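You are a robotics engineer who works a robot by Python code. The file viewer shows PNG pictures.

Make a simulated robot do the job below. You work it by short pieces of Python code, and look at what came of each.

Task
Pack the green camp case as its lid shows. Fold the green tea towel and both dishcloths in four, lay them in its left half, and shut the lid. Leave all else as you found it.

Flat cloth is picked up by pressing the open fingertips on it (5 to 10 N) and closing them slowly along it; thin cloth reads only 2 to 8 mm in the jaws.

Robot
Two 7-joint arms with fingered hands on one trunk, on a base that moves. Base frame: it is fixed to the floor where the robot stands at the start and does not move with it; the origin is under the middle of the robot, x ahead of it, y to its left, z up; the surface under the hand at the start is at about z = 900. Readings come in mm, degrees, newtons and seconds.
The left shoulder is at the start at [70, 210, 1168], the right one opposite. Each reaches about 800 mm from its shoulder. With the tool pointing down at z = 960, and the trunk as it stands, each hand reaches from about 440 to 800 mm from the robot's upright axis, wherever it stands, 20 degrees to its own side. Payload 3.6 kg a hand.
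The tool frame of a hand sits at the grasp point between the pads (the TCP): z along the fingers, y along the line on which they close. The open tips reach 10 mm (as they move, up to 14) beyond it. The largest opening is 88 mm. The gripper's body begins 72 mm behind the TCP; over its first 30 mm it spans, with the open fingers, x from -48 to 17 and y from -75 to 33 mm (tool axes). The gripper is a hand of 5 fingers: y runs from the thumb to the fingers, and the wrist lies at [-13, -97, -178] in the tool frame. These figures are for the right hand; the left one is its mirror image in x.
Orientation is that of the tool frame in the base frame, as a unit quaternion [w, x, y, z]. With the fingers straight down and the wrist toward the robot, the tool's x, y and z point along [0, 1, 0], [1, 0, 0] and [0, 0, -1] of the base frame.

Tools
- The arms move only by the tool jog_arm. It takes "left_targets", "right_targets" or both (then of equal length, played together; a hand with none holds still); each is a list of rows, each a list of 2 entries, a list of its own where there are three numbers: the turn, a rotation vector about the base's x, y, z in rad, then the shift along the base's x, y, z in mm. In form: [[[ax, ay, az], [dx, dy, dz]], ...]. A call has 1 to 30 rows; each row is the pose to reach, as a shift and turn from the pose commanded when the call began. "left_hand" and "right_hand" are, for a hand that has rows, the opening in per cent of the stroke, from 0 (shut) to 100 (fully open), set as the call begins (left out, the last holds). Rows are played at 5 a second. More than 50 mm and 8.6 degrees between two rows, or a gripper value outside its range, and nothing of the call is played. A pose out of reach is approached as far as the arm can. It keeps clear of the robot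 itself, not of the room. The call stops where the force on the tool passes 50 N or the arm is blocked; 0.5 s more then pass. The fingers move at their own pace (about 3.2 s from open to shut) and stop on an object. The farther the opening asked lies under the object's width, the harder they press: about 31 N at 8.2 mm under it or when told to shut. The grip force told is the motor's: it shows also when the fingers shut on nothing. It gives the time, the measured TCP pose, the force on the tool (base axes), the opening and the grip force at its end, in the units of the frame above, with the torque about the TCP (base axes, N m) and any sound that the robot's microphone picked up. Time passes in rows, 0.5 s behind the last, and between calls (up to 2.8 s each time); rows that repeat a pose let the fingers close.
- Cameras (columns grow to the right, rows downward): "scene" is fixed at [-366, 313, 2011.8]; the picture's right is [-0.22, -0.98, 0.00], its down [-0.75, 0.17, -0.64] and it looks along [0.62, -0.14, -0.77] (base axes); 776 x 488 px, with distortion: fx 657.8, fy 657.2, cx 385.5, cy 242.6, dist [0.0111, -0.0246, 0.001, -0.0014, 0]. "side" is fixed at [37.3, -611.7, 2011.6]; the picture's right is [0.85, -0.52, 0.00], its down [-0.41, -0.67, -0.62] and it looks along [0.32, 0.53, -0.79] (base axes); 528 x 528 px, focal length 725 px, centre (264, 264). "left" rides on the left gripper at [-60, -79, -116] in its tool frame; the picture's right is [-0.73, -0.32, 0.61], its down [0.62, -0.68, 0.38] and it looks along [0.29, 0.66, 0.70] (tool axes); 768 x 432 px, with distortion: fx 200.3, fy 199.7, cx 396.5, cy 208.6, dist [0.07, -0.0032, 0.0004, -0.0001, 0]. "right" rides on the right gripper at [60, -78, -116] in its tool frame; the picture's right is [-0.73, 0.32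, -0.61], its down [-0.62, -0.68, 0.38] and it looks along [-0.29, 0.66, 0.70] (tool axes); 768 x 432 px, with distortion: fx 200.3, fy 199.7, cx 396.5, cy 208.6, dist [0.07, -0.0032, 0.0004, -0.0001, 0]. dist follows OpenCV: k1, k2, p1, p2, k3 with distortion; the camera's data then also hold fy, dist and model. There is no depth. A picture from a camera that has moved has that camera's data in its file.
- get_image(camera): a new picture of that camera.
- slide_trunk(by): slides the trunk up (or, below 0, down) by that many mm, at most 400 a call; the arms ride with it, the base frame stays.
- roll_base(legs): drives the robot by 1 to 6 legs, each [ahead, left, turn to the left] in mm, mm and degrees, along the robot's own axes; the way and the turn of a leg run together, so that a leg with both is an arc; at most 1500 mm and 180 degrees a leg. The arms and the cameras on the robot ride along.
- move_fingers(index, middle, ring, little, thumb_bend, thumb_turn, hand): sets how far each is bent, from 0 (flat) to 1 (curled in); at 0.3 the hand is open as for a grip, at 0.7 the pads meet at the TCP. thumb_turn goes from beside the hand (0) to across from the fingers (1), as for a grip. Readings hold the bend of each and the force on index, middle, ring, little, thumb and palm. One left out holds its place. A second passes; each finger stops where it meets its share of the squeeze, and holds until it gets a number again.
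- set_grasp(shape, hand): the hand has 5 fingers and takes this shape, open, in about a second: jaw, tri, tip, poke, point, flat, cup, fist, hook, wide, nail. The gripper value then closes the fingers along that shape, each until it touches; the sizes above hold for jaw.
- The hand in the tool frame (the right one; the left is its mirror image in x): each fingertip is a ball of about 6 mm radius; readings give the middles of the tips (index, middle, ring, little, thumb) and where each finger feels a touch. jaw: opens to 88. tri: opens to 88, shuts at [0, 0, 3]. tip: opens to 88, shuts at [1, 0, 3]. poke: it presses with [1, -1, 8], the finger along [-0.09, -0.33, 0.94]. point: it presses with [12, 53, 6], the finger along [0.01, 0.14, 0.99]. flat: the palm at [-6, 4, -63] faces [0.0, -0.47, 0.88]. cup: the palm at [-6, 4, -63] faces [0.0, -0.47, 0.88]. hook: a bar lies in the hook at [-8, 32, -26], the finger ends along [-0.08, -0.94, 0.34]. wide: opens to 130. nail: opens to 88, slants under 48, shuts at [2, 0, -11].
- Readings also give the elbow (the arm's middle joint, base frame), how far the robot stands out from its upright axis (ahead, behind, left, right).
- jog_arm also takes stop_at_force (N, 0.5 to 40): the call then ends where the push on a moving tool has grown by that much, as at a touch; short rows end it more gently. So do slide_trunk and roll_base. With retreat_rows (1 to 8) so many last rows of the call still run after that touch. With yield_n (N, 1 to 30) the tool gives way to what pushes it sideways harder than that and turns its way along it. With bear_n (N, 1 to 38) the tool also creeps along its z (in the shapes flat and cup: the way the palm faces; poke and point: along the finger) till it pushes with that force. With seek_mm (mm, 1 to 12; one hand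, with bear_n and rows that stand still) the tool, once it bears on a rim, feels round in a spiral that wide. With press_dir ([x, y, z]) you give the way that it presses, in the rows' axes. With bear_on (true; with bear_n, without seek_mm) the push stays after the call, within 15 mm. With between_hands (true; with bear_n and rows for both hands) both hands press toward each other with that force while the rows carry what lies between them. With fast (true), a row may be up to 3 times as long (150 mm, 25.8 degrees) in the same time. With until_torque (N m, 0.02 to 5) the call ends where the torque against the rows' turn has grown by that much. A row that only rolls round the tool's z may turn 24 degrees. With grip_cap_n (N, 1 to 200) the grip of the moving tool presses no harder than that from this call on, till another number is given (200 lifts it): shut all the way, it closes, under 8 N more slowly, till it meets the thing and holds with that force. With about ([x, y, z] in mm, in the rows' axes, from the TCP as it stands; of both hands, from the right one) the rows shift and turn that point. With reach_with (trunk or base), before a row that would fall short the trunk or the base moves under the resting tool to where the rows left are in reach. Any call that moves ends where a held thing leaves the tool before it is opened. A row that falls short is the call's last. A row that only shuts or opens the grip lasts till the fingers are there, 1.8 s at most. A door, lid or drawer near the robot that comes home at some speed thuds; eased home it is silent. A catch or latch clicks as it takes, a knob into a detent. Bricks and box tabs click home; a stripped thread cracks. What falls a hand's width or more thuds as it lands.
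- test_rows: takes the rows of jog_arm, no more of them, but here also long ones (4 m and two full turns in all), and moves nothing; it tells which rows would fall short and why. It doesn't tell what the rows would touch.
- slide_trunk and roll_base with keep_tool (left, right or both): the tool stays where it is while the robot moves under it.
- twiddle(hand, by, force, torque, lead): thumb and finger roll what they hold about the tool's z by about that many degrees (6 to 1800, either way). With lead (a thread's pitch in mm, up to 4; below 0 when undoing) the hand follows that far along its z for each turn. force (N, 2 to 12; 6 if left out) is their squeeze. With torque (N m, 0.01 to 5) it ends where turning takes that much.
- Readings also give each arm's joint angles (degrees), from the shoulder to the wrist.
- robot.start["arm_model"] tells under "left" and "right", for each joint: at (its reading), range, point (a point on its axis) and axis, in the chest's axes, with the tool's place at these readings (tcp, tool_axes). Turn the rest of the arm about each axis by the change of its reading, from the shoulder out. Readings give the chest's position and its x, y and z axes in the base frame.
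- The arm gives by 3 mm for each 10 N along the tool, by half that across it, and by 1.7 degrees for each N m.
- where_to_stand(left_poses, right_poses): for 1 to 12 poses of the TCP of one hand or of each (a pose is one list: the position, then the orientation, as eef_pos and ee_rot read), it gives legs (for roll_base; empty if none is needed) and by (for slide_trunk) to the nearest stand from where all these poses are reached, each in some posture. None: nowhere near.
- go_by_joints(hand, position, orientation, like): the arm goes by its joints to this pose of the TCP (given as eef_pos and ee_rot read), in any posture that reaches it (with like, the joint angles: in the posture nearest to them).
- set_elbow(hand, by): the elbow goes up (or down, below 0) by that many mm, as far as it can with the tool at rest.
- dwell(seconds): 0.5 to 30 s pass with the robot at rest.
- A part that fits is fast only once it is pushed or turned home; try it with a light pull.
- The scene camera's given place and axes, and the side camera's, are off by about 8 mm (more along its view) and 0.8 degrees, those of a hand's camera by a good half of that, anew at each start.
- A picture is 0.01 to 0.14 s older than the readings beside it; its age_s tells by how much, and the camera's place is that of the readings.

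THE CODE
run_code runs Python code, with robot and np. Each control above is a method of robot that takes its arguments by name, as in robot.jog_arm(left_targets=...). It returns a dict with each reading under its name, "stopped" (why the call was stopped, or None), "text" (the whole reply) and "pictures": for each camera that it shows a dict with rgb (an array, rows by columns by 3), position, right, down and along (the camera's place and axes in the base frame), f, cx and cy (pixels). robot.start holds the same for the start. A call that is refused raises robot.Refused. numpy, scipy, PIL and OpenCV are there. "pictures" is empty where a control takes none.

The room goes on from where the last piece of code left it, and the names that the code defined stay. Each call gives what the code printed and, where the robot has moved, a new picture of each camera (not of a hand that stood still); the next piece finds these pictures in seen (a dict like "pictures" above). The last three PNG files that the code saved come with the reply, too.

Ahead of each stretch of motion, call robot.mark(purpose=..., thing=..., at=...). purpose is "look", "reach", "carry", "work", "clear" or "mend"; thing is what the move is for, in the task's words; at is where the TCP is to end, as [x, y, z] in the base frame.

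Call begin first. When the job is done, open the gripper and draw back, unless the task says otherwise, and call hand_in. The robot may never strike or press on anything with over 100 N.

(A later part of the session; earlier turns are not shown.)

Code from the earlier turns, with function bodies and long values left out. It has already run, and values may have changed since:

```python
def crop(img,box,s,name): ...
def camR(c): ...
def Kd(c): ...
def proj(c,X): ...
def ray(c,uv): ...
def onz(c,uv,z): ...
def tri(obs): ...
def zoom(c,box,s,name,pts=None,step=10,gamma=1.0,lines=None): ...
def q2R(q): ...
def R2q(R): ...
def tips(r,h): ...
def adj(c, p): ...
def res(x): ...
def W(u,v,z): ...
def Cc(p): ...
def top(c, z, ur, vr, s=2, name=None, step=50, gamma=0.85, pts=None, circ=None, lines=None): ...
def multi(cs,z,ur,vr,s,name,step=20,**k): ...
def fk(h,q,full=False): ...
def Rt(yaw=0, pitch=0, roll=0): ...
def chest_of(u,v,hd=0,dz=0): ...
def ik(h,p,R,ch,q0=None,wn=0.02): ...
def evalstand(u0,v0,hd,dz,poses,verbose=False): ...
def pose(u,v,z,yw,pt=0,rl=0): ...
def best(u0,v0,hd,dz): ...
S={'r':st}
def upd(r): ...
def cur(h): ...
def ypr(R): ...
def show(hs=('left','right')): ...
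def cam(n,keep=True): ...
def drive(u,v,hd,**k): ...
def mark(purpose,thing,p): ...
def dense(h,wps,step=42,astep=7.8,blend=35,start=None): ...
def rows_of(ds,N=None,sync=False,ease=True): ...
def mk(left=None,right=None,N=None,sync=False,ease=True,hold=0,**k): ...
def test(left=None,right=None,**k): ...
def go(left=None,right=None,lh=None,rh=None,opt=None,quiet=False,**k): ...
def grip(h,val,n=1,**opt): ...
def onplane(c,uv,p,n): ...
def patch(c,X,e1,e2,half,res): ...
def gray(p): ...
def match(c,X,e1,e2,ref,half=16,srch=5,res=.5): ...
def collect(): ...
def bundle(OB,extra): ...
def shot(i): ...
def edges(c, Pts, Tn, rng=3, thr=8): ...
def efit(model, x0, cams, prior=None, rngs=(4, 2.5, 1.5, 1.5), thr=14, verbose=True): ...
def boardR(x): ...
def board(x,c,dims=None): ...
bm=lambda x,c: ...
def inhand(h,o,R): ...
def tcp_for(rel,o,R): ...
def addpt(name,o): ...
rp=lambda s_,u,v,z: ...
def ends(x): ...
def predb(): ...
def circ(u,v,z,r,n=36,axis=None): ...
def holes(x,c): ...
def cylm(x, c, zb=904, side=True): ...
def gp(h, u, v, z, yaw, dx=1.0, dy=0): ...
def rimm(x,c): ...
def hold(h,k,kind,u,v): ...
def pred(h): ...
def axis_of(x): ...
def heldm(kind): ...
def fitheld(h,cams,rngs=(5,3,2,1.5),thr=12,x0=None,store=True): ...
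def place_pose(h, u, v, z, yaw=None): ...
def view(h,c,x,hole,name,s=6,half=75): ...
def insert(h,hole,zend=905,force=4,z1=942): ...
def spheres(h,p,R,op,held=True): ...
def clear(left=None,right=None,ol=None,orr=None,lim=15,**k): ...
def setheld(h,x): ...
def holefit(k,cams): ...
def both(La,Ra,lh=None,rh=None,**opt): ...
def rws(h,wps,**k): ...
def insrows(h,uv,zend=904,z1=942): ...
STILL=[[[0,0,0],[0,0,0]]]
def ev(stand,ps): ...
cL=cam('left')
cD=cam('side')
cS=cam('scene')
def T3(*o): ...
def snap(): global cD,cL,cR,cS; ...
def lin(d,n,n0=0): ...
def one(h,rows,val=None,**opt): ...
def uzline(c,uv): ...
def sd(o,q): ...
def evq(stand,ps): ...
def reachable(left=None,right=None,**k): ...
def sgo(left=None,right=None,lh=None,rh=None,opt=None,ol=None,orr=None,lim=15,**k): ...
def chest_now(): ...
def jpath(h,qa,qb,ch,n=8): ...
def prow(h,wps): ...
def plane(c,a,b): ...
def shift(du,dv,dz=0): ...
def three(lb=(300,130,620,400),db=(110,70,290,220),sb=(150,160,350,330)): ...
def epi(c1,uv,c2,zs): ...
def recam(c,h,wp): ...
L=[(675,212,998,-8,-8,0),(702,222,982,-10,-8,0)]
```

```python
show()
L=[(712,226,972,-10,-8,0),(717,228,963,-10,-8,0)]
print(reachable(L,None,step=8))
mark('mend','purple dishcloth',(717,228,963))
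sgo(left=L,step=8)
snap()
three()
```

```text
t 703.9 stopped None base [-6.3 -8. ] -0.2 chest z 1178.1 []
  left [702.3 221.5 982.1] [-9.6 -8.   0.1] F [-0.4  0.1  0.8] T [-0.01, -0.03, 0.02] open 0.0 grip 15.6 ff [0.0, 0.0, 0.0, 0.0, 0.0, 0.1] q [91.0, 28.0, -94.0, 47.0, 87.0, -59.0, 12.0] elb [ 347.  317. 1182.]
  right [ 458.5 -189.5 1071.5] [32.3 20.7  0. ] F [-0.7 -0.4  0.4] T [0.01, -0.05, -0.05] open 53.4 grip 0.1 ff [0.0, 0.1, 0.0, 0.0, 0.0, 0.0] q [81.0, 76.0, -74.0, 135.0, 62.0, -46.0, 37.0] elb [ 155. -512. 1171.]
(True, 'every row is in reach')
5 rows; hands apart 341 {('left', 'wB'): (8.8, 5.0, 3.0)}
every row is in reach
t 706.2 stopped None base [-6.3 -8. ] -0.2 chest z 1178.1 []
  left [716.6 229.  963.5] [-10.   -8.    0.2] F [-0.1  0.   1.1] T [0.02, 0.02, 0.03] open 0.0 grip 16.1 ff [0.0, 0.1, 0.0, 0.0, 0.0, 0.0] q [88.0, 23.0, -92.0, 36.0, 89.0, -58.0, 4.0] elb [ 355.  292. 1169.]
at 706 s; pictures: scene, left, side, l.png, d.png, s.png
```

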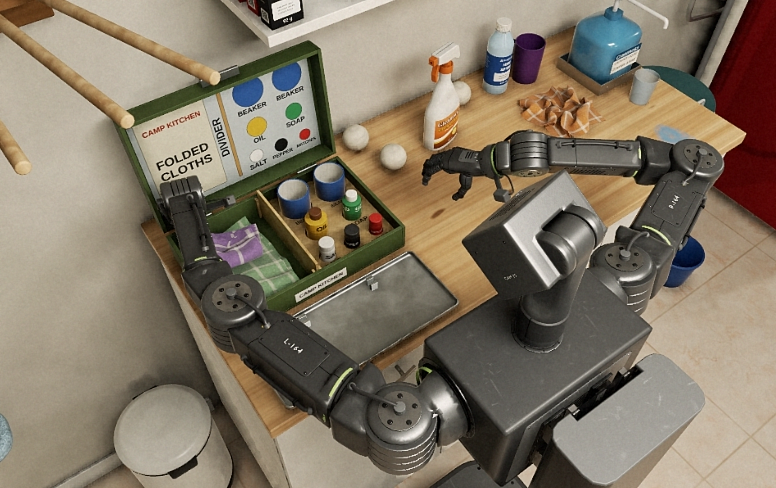

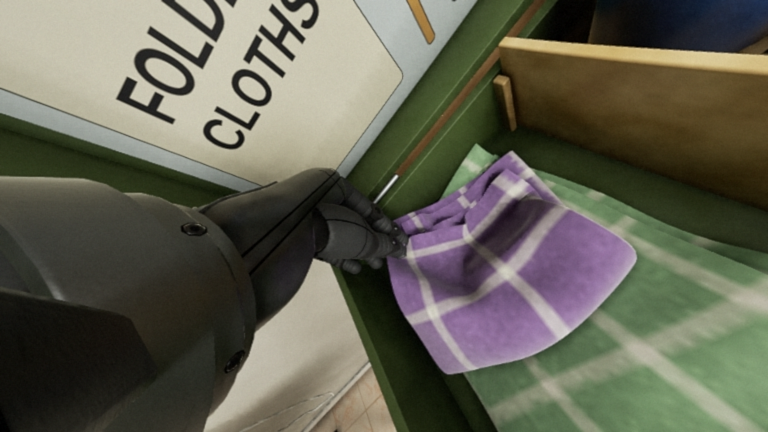

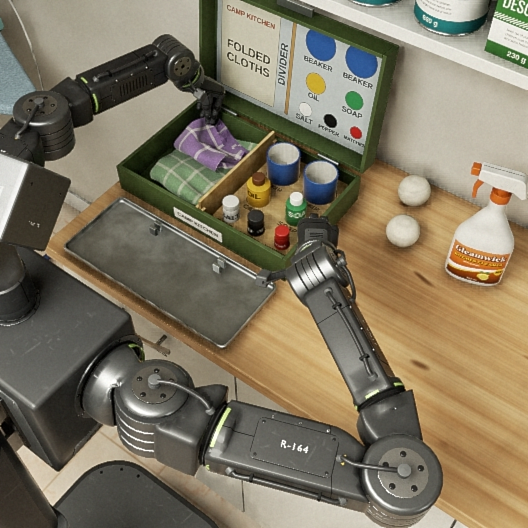

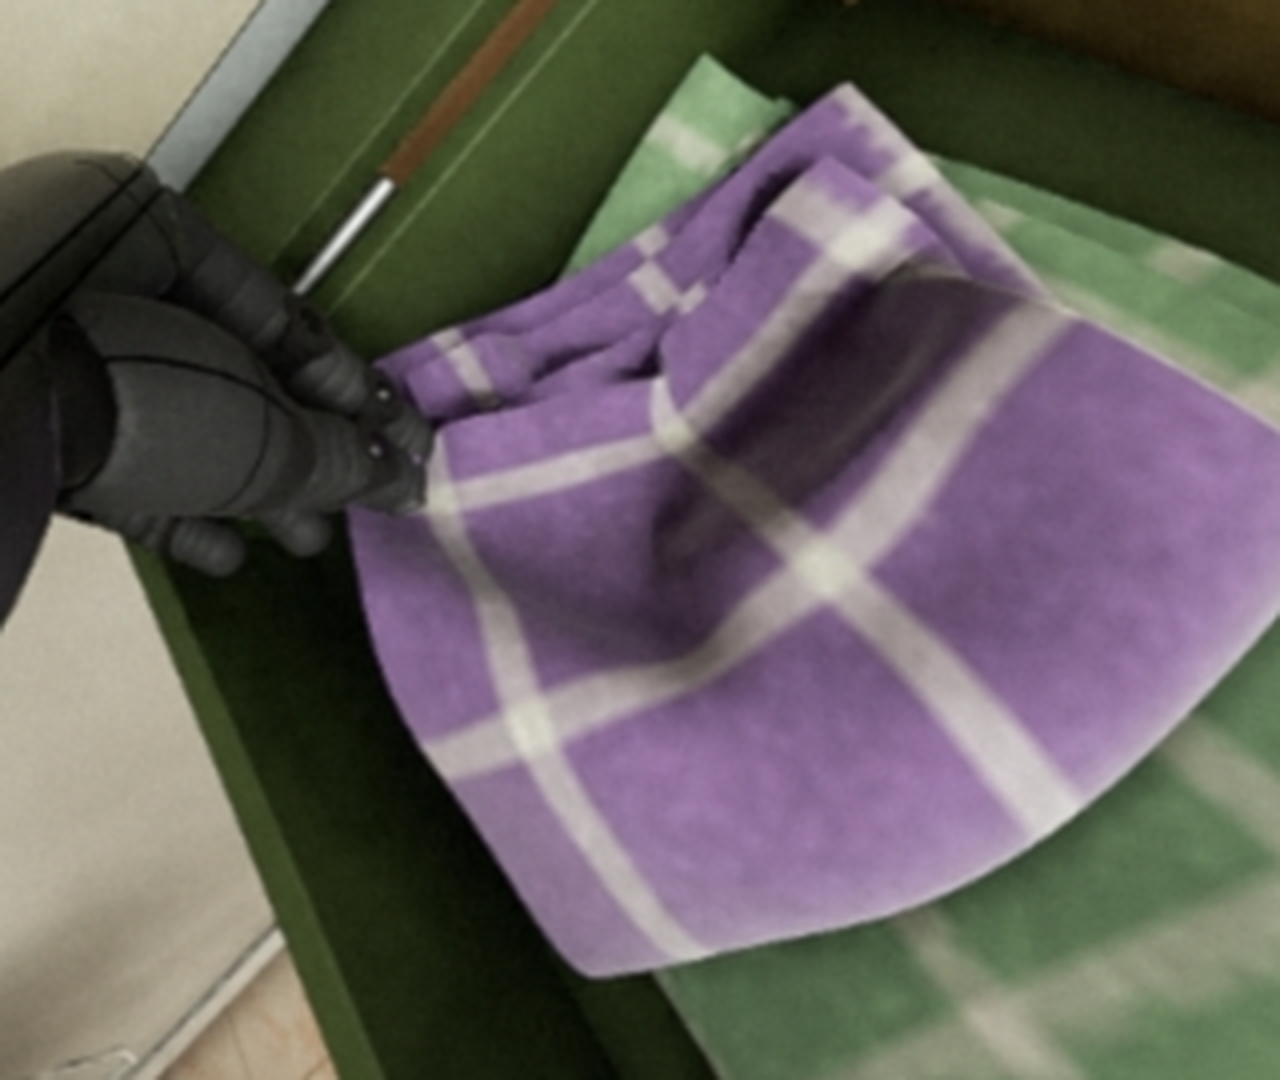

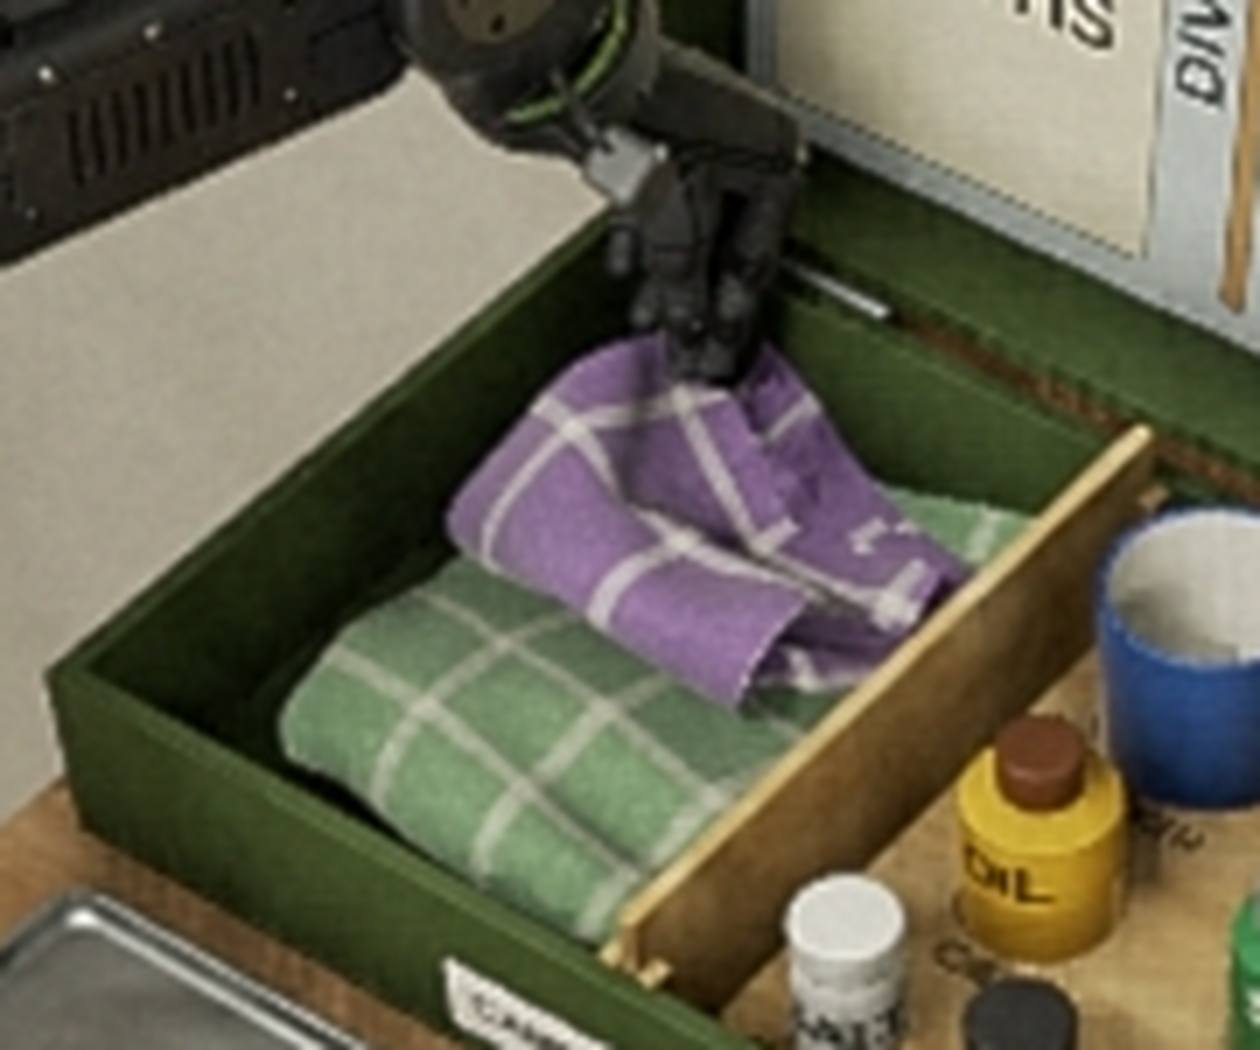

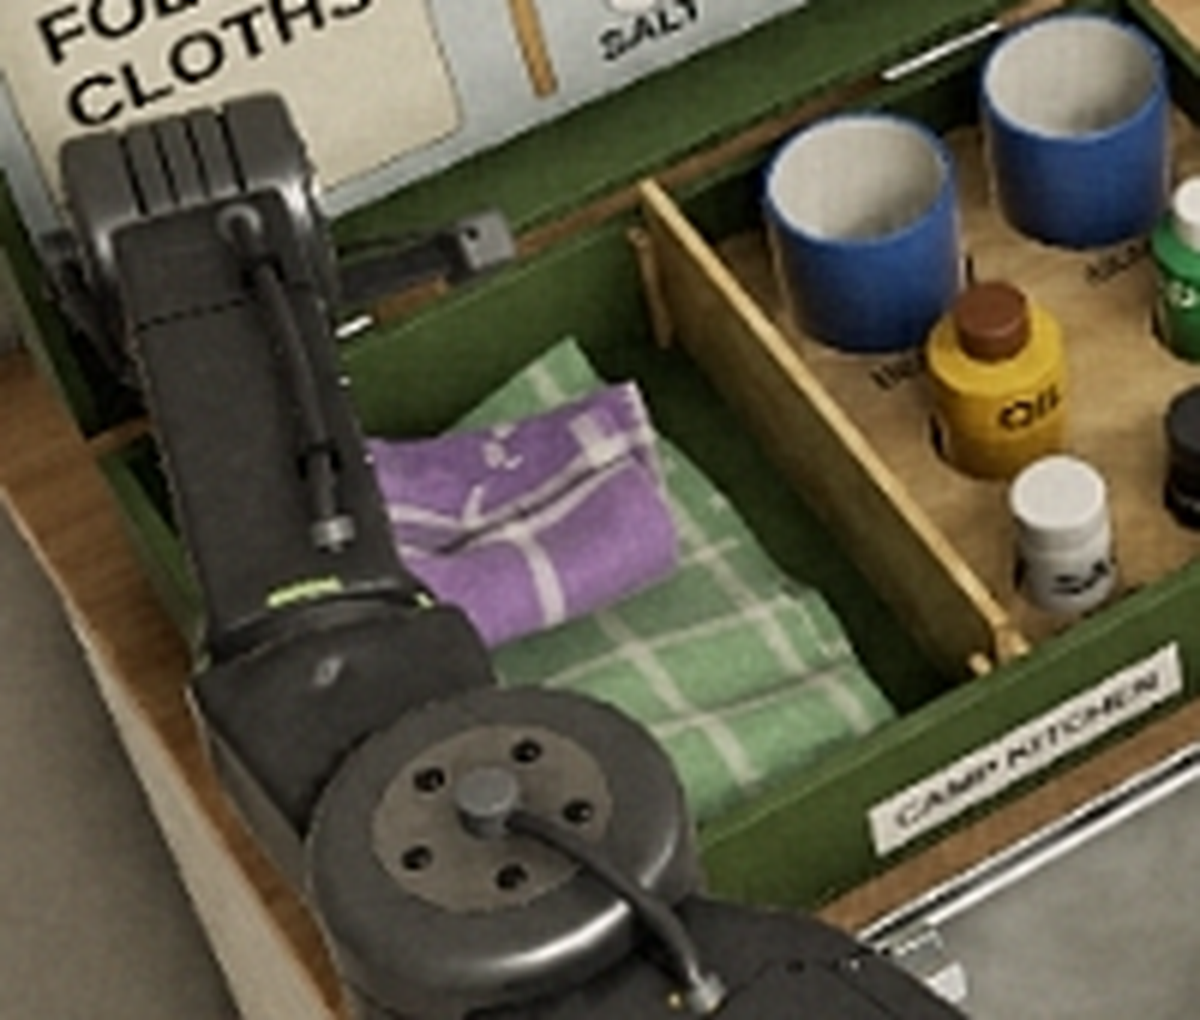

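```python
mark('clear','purple dishcloth',(690,225,1030))
r=one('left',[shift(-1,0,0),shift(-3,0,1),shift(-4,1,4),shift(-4,2,10),shift(-5,2,20),shift(-9,2,34),shift(-16,0,50),shift(-26,-3,66)],val=16)
snap()
three(lb=(320,130,620,400))
```

```text
t 709.1 stopped None base [-6.3 -8. ] -0.2 chest z 1178.9 []
  left [ 690.3  225.9 1029.4] [-10.1  -8.2  -0.1] F [0.3 0.7 0.4] T [-0.08, 0.07, -0.05] open 15.2 grip 0.0 ff [0.0, 0.1, 0.0, 0.1, 0.2, 0.0] q [96.0, 31.0, -95.0, 53.0, 89.0, -64.0, 13.0] elb [ 338.  333. 1208.]
  right [ 458.8 -189.5 1071.3] [32.2 20.6  0.1] F [-0.4  0.5  0.3] T [-0.07, -0.01, -0.1] open 53.4 grip 0.0 ff [0.1, 0.0, 0.1, 0.1, 0.0, 0.0] q [81.0, 76.0, -74.0, 135.0, 62.0, -46.0, 37.0] elb [ 155. -512. 1171.]
at 709 s; pictures: scene, left, side, l.png, d.png, s.png
```

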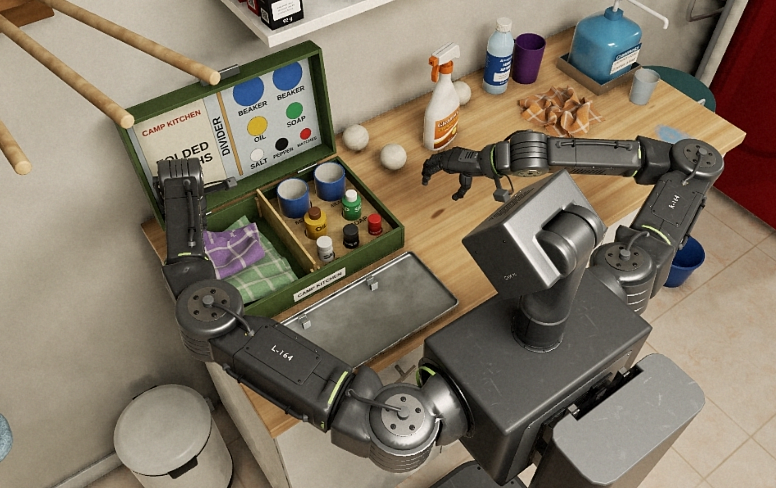

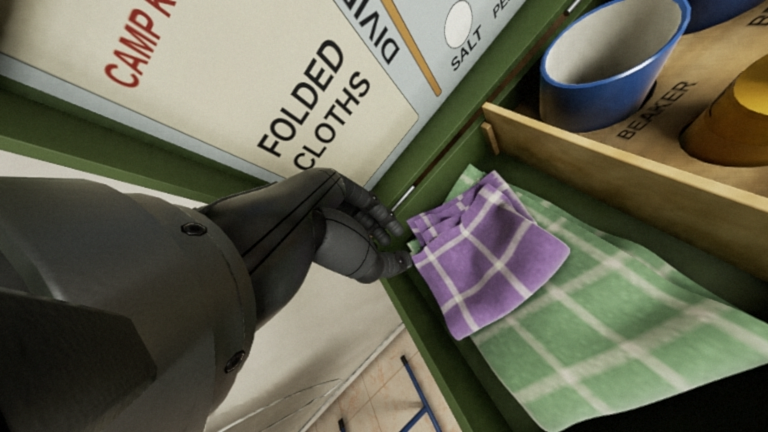

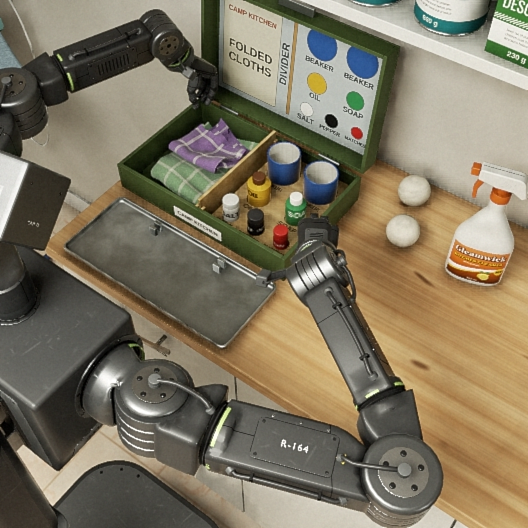

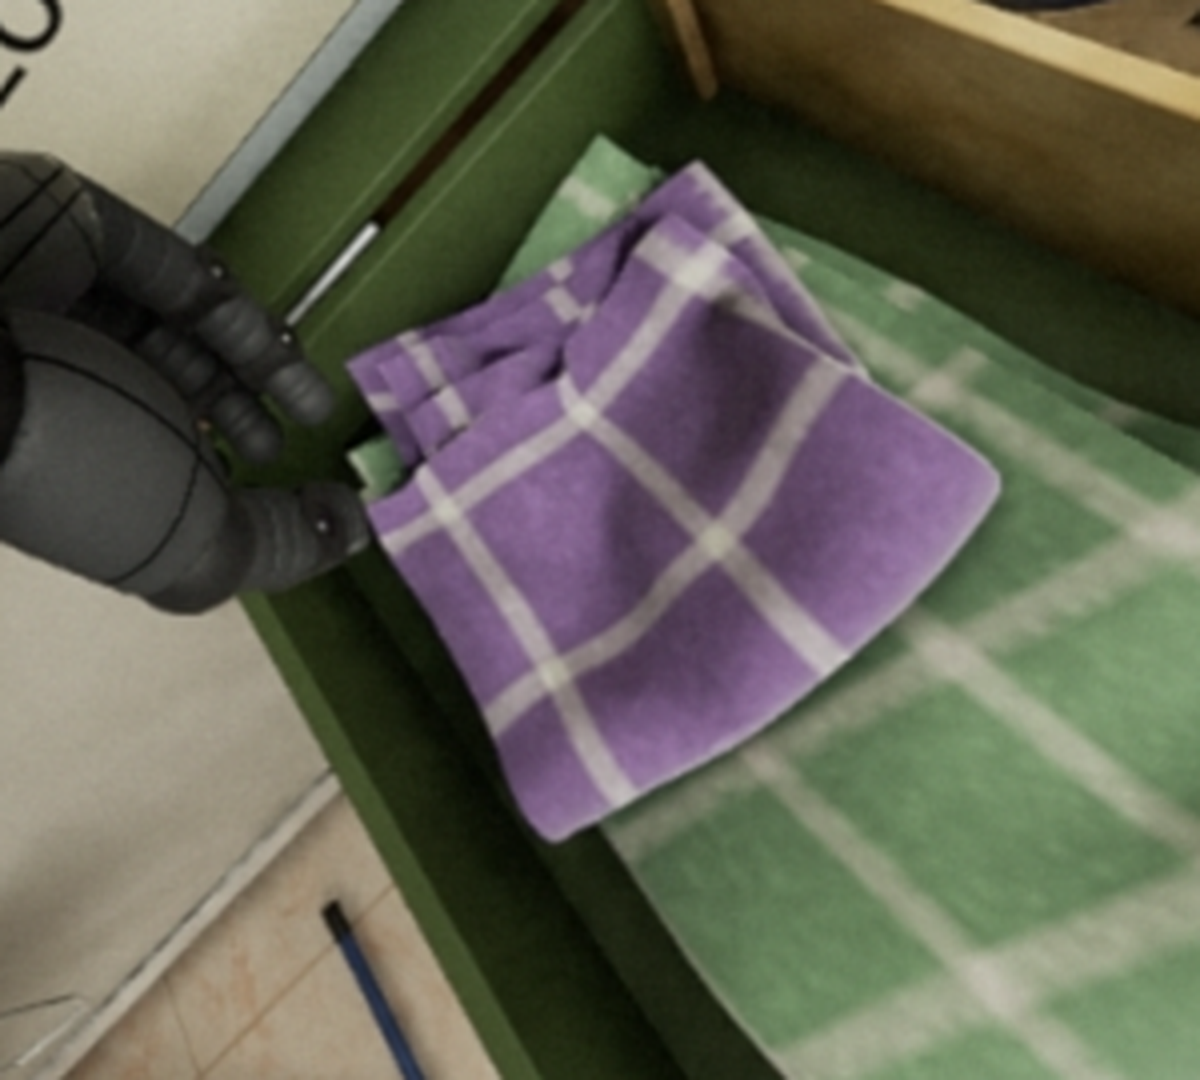

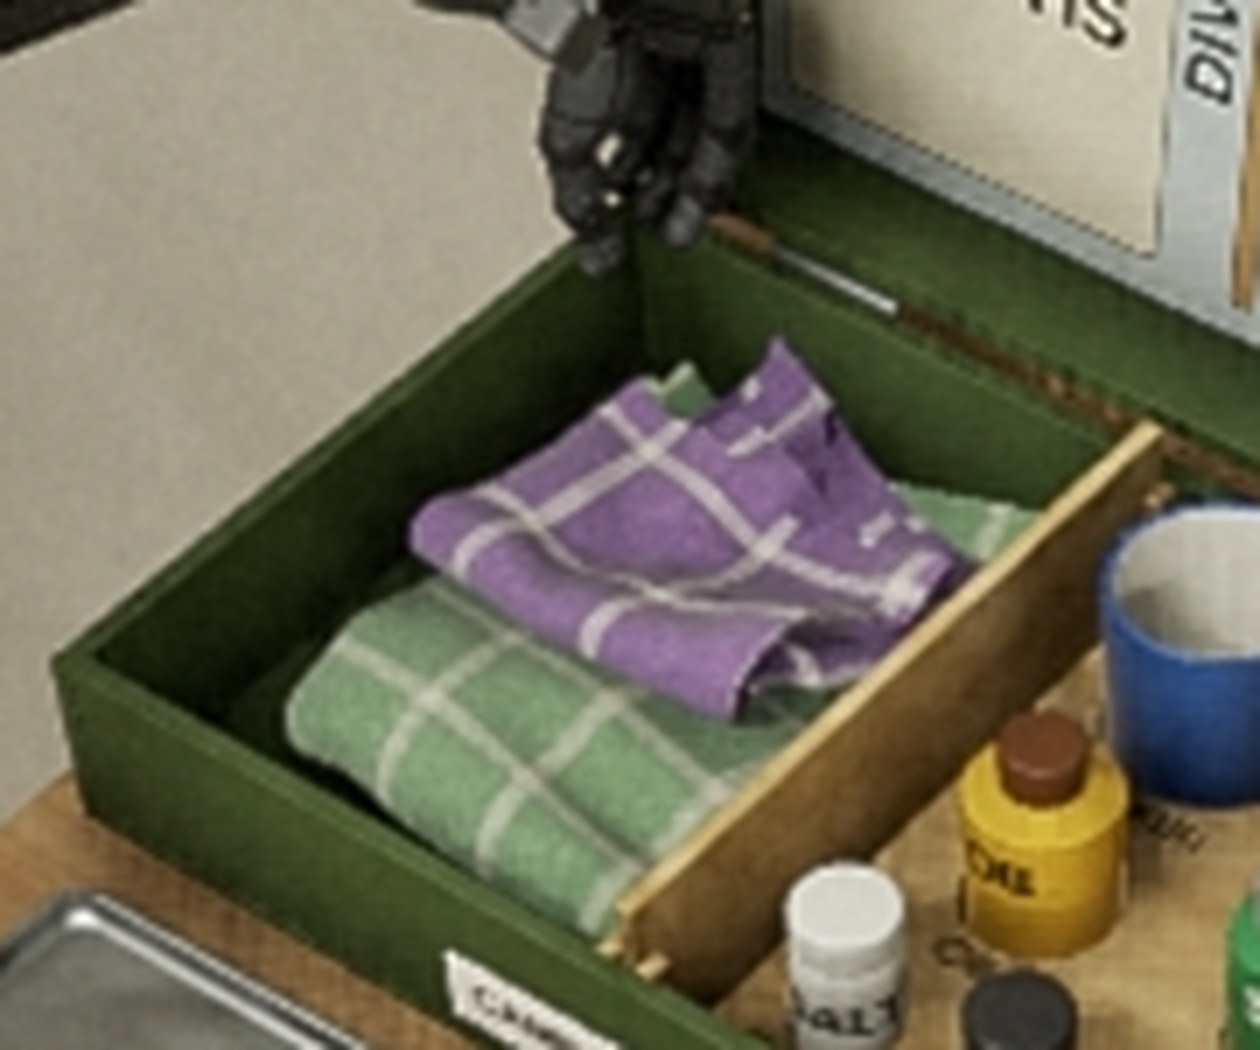

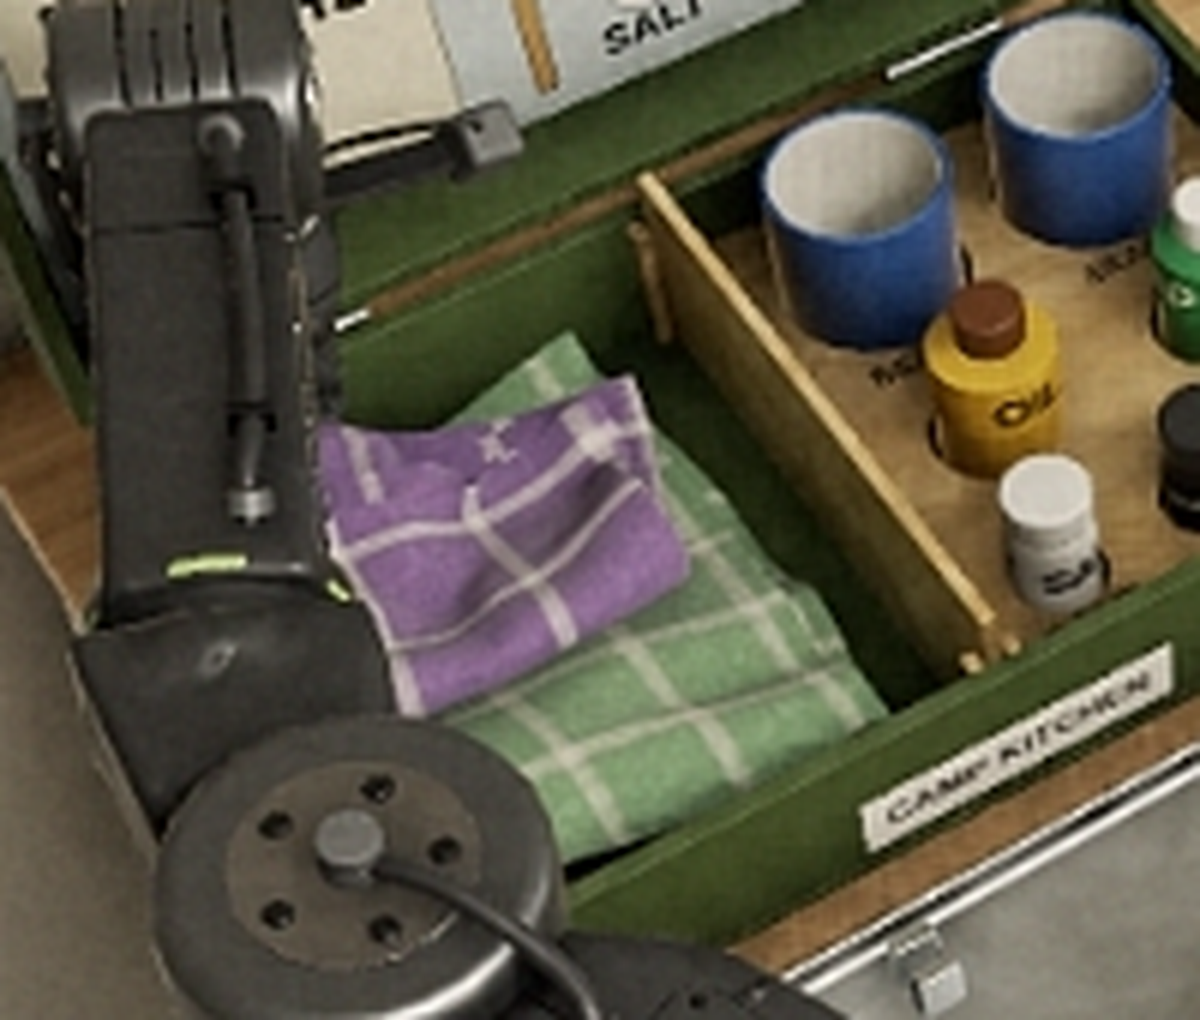

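```python
zoom(cL,(395,160,580,350),6,'/tmp/l.png',step=10)
zoom(cD,(160,110,260,180),12,'/tmp/d.png',step=5)
for k,a,b in [('L1',(406.5,220),(221.5,118.5)),('L4',(411,257),(201.5,124)),('TR',(494.5,170),(254,151)),('TR top',(488,183),(246,149)),('BR',(570,251),(215,172)),('BL',(458,340),(169,146)),('x1',(432,258),(203,135)),('x2',(465,233),(219,149)),('x3',(499,265),(204,155)),('x4',(458,298),(186,144.5))]:
    print(k,end=' '); T3((cL,a),(cD,b))
print('case corners')
T3((cS,(231.5,319.5)),(cD,(117.5,164.5)))
```

```text
L1 [755.5 227.4 938.1] [0.1, 0.1]
L4 [715.6 253.8 936.9] [1.2, 0.7]
TR [718.2 112.3 930.9] [1.3, 0.7]
TR top [711.6 128.4 933.2] [1.1, 0.6]
BR [618.  139.3 934.3] [1.5, 0.6]
BL [621.7 267.  936.1] [1.1, 0.5]
x1 [699.4 237.1 925.6] [0.9, 0.5]
x2 [695.2 188.7 914. ] [0.1, 0.0]
x3 [643.4 187.8 936.4] [0.5, 0.2]
x4 [647.1 240.9 935.1] [0.9, 0.4]
case corners
[482.1 276.3 984. ] [0.9, 0.8]
at 709 s; pictures: l.png, d.png
```

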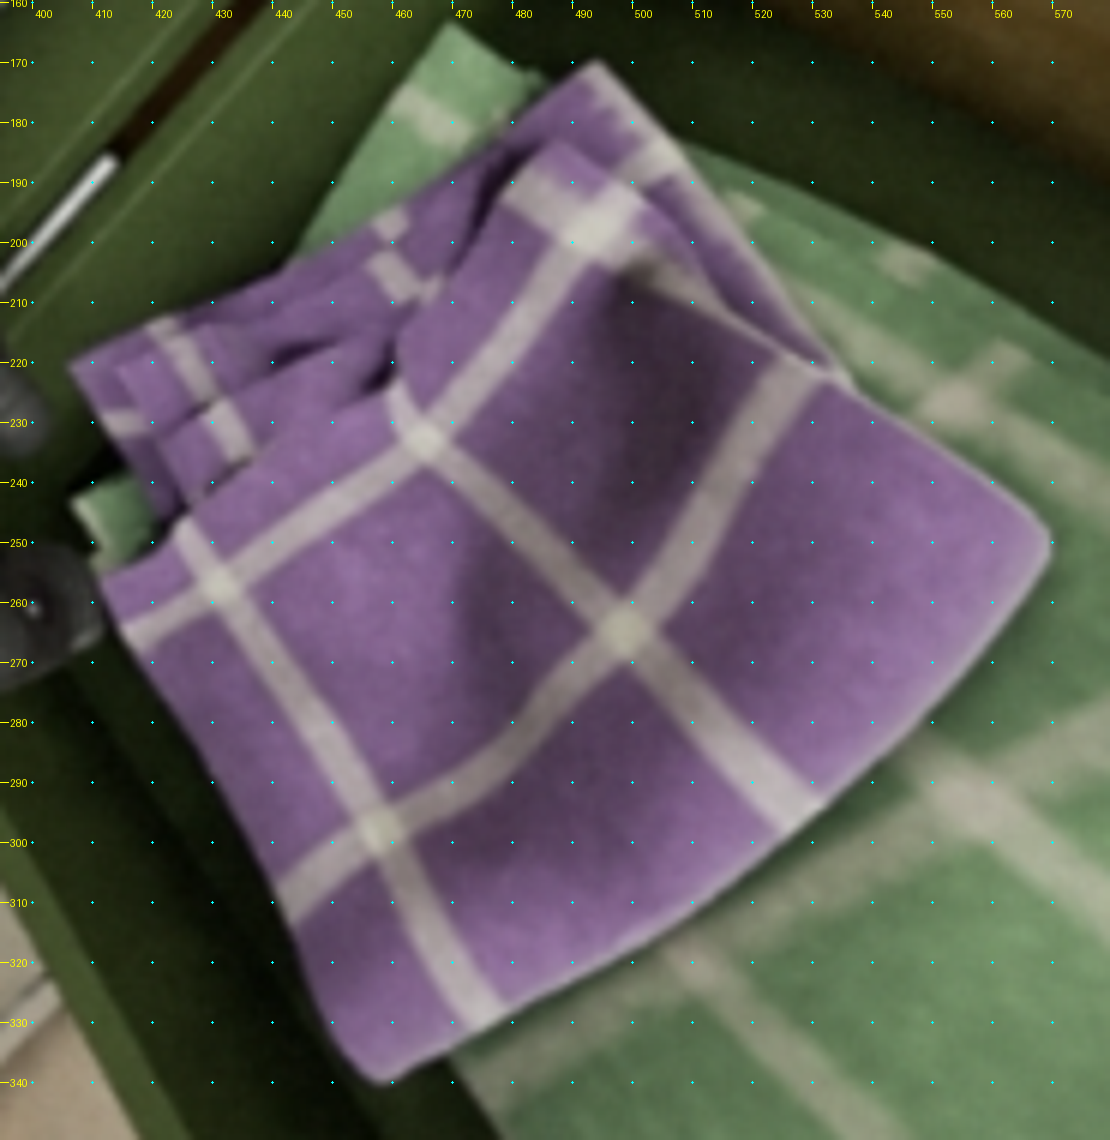

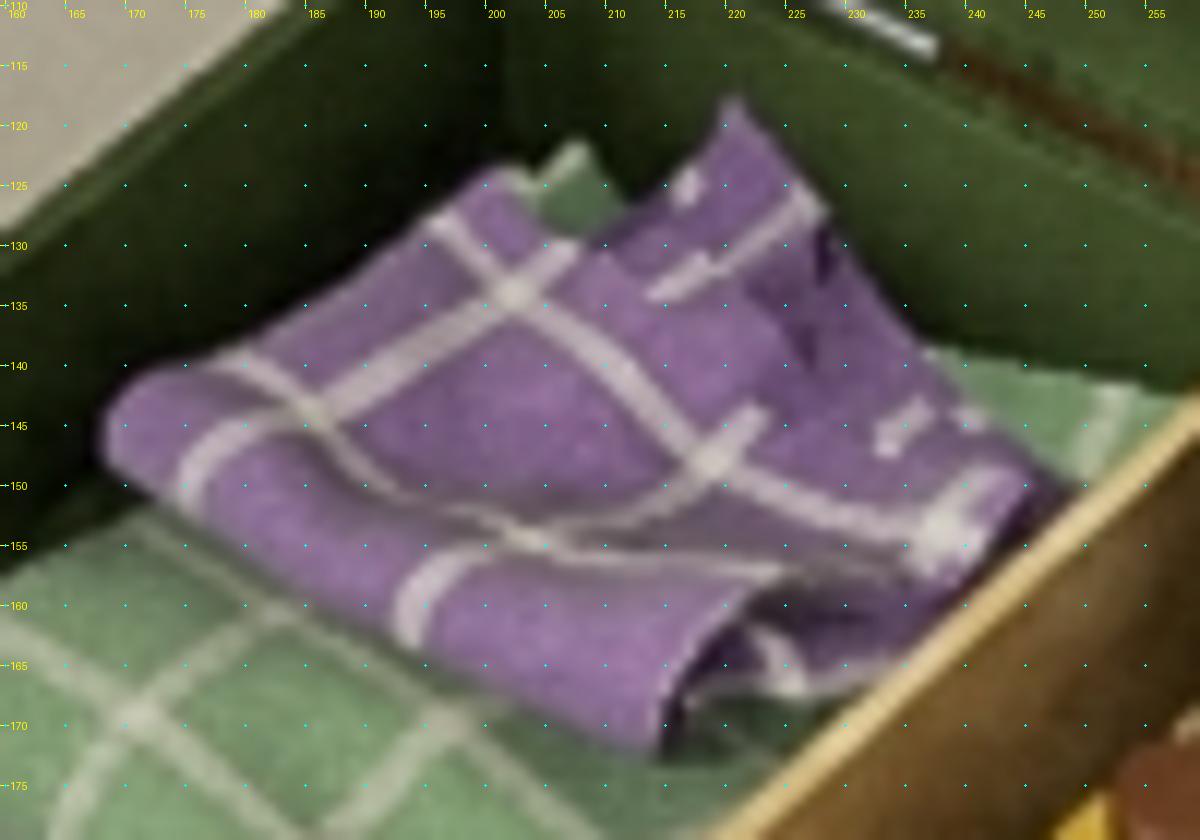

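```python
zoom(cS,(200,210,275,285),15,'/tmp/s.png',step=5)
for k,a,b,c in [('x3',(240,256.3),(204,155),(499,265)),('x2',(229.2,246.7),(219,149),(465,233)),('x4',(216.3,268),(186,144.5),(458,298)),('x1',(207.3,252),(202.5,134),(432,258)),('xr',(249.5,233.5),(238,153.5),(493,198)),('TR',(255.5,223),(254,151),(494.5,170))]:
    print(k,end=' '); T3((cS,a),(cD,b)); T3((cS,a),(cL,c))
```

```text
x3 [640.7 185.1 939.4] [0.3, 0.3]
[642.3 186.3 937.5] [0.9, 2.0]
x2 [693.6 186.9 917.1] [0.4, 0.4]
[693.1 187.8 919.4] [0.3, 0.5]
x4 [644.3 238.  937. ] [0.7, 0.7]
[645.2 239.5 935.8] [1.1, 2.2]
x1 [695.8 233.9 932.5] [0.2, 0.2]
[694.6 234.8 934.3] [0.5, 0.8]
xr [694.9 136.8 927.9] [0.5, 0.6]
[697.8 136.7 922.9] [0.5, 1.0]
TR [716.8 111.9 928.8] [1.8, 1.8]
[724.2 108.5 914.4] [0.1, 0.1]
at 709 s; pictures: s.png
```

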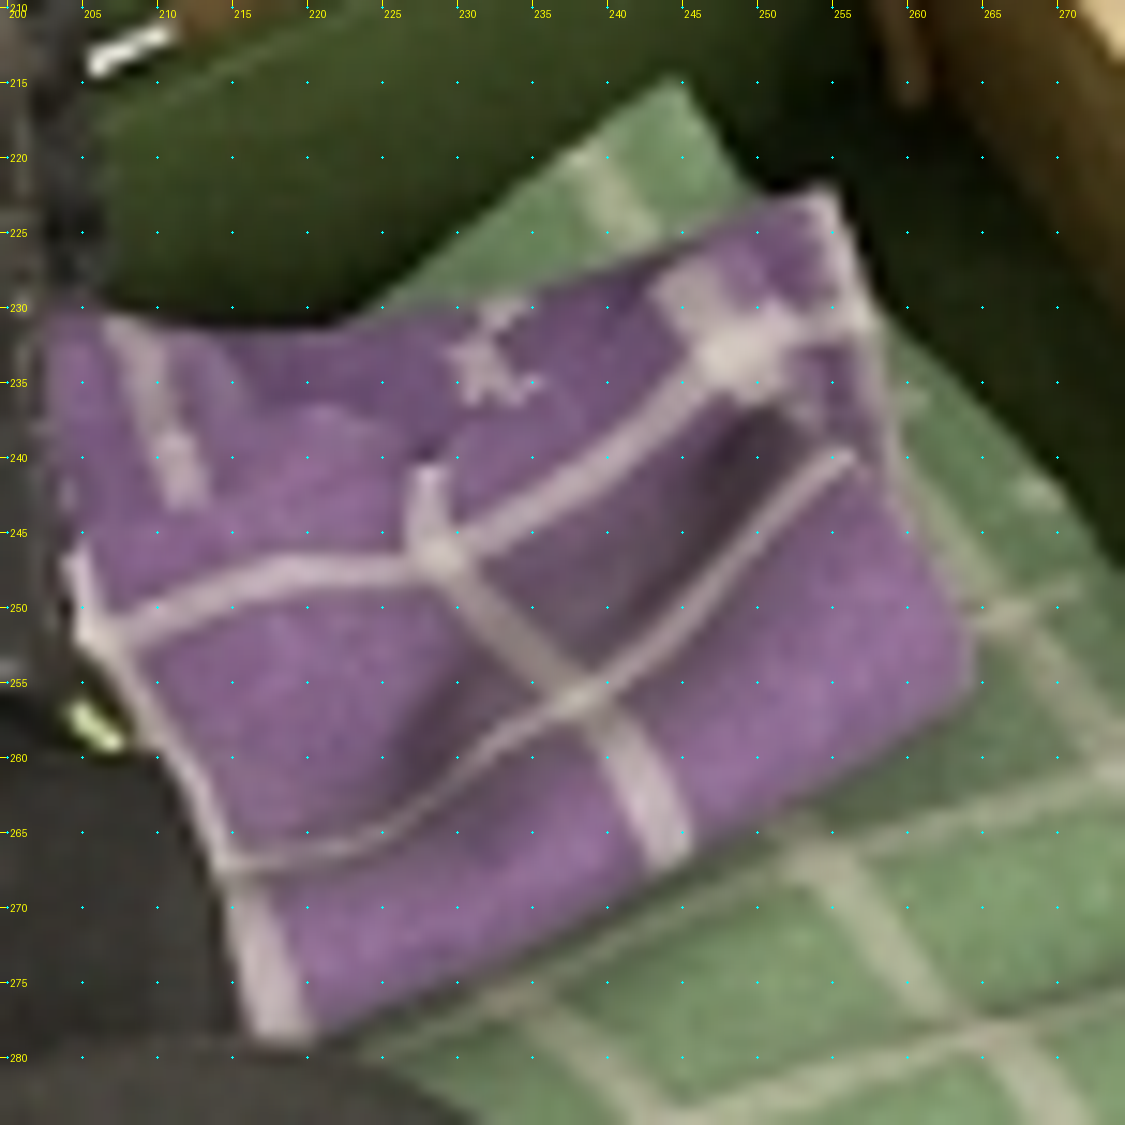

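```python
L=[(686,230,985,-10,10,0),(688,231,950,-10,18,0,{'step':14}),(690,230,937,-10,18,0,{'step':6}),(721,210,938,-10,18,0,{'step':7})]
print(reachable(L,None,step=20)); print(clear(L,None,ol=0))
mark('work','purple dishcloth',(721,210,938))
sgo(left=L,lh=0,step=20,ol=0)
snap()
three(lb=(320,130,620,400))
```

```text
(True, 'every row is in reach')
14 rows; hands apart 332 {('left', 'wL'): (14.5, 8.0, 7.0), ('left', 'wB'): (7.5, 14.0, 6.0)}
every row is in reach
None
14 rows; hands apart 332 {('left', 'wL'): (14.5, 8.0, 7.0), ('left', 'wB'): (7.5, 14.0, 6.0)}
every row is in reach
t 712.5 stopped None base [-6.3 -8. ] -0.2 chest z 1176.3 []
  left [720.2 209.5 938. ] [-10.2  18.    0. ] F [-1.  -1.2 -0.9] T [0.08, -0.17, 0.15] open 0.0 grip 16.3 ff [0.1, 0.1, 0.0, 0.0, 0.0, 0.0] q [84.0, 39.0, -99.0, 69.0, 52.0, -29.0, 46.0] elb [ 316.  370. 1146.]
at 713 s; pictures: scene, left, side, l.png, d.png, s.png
```

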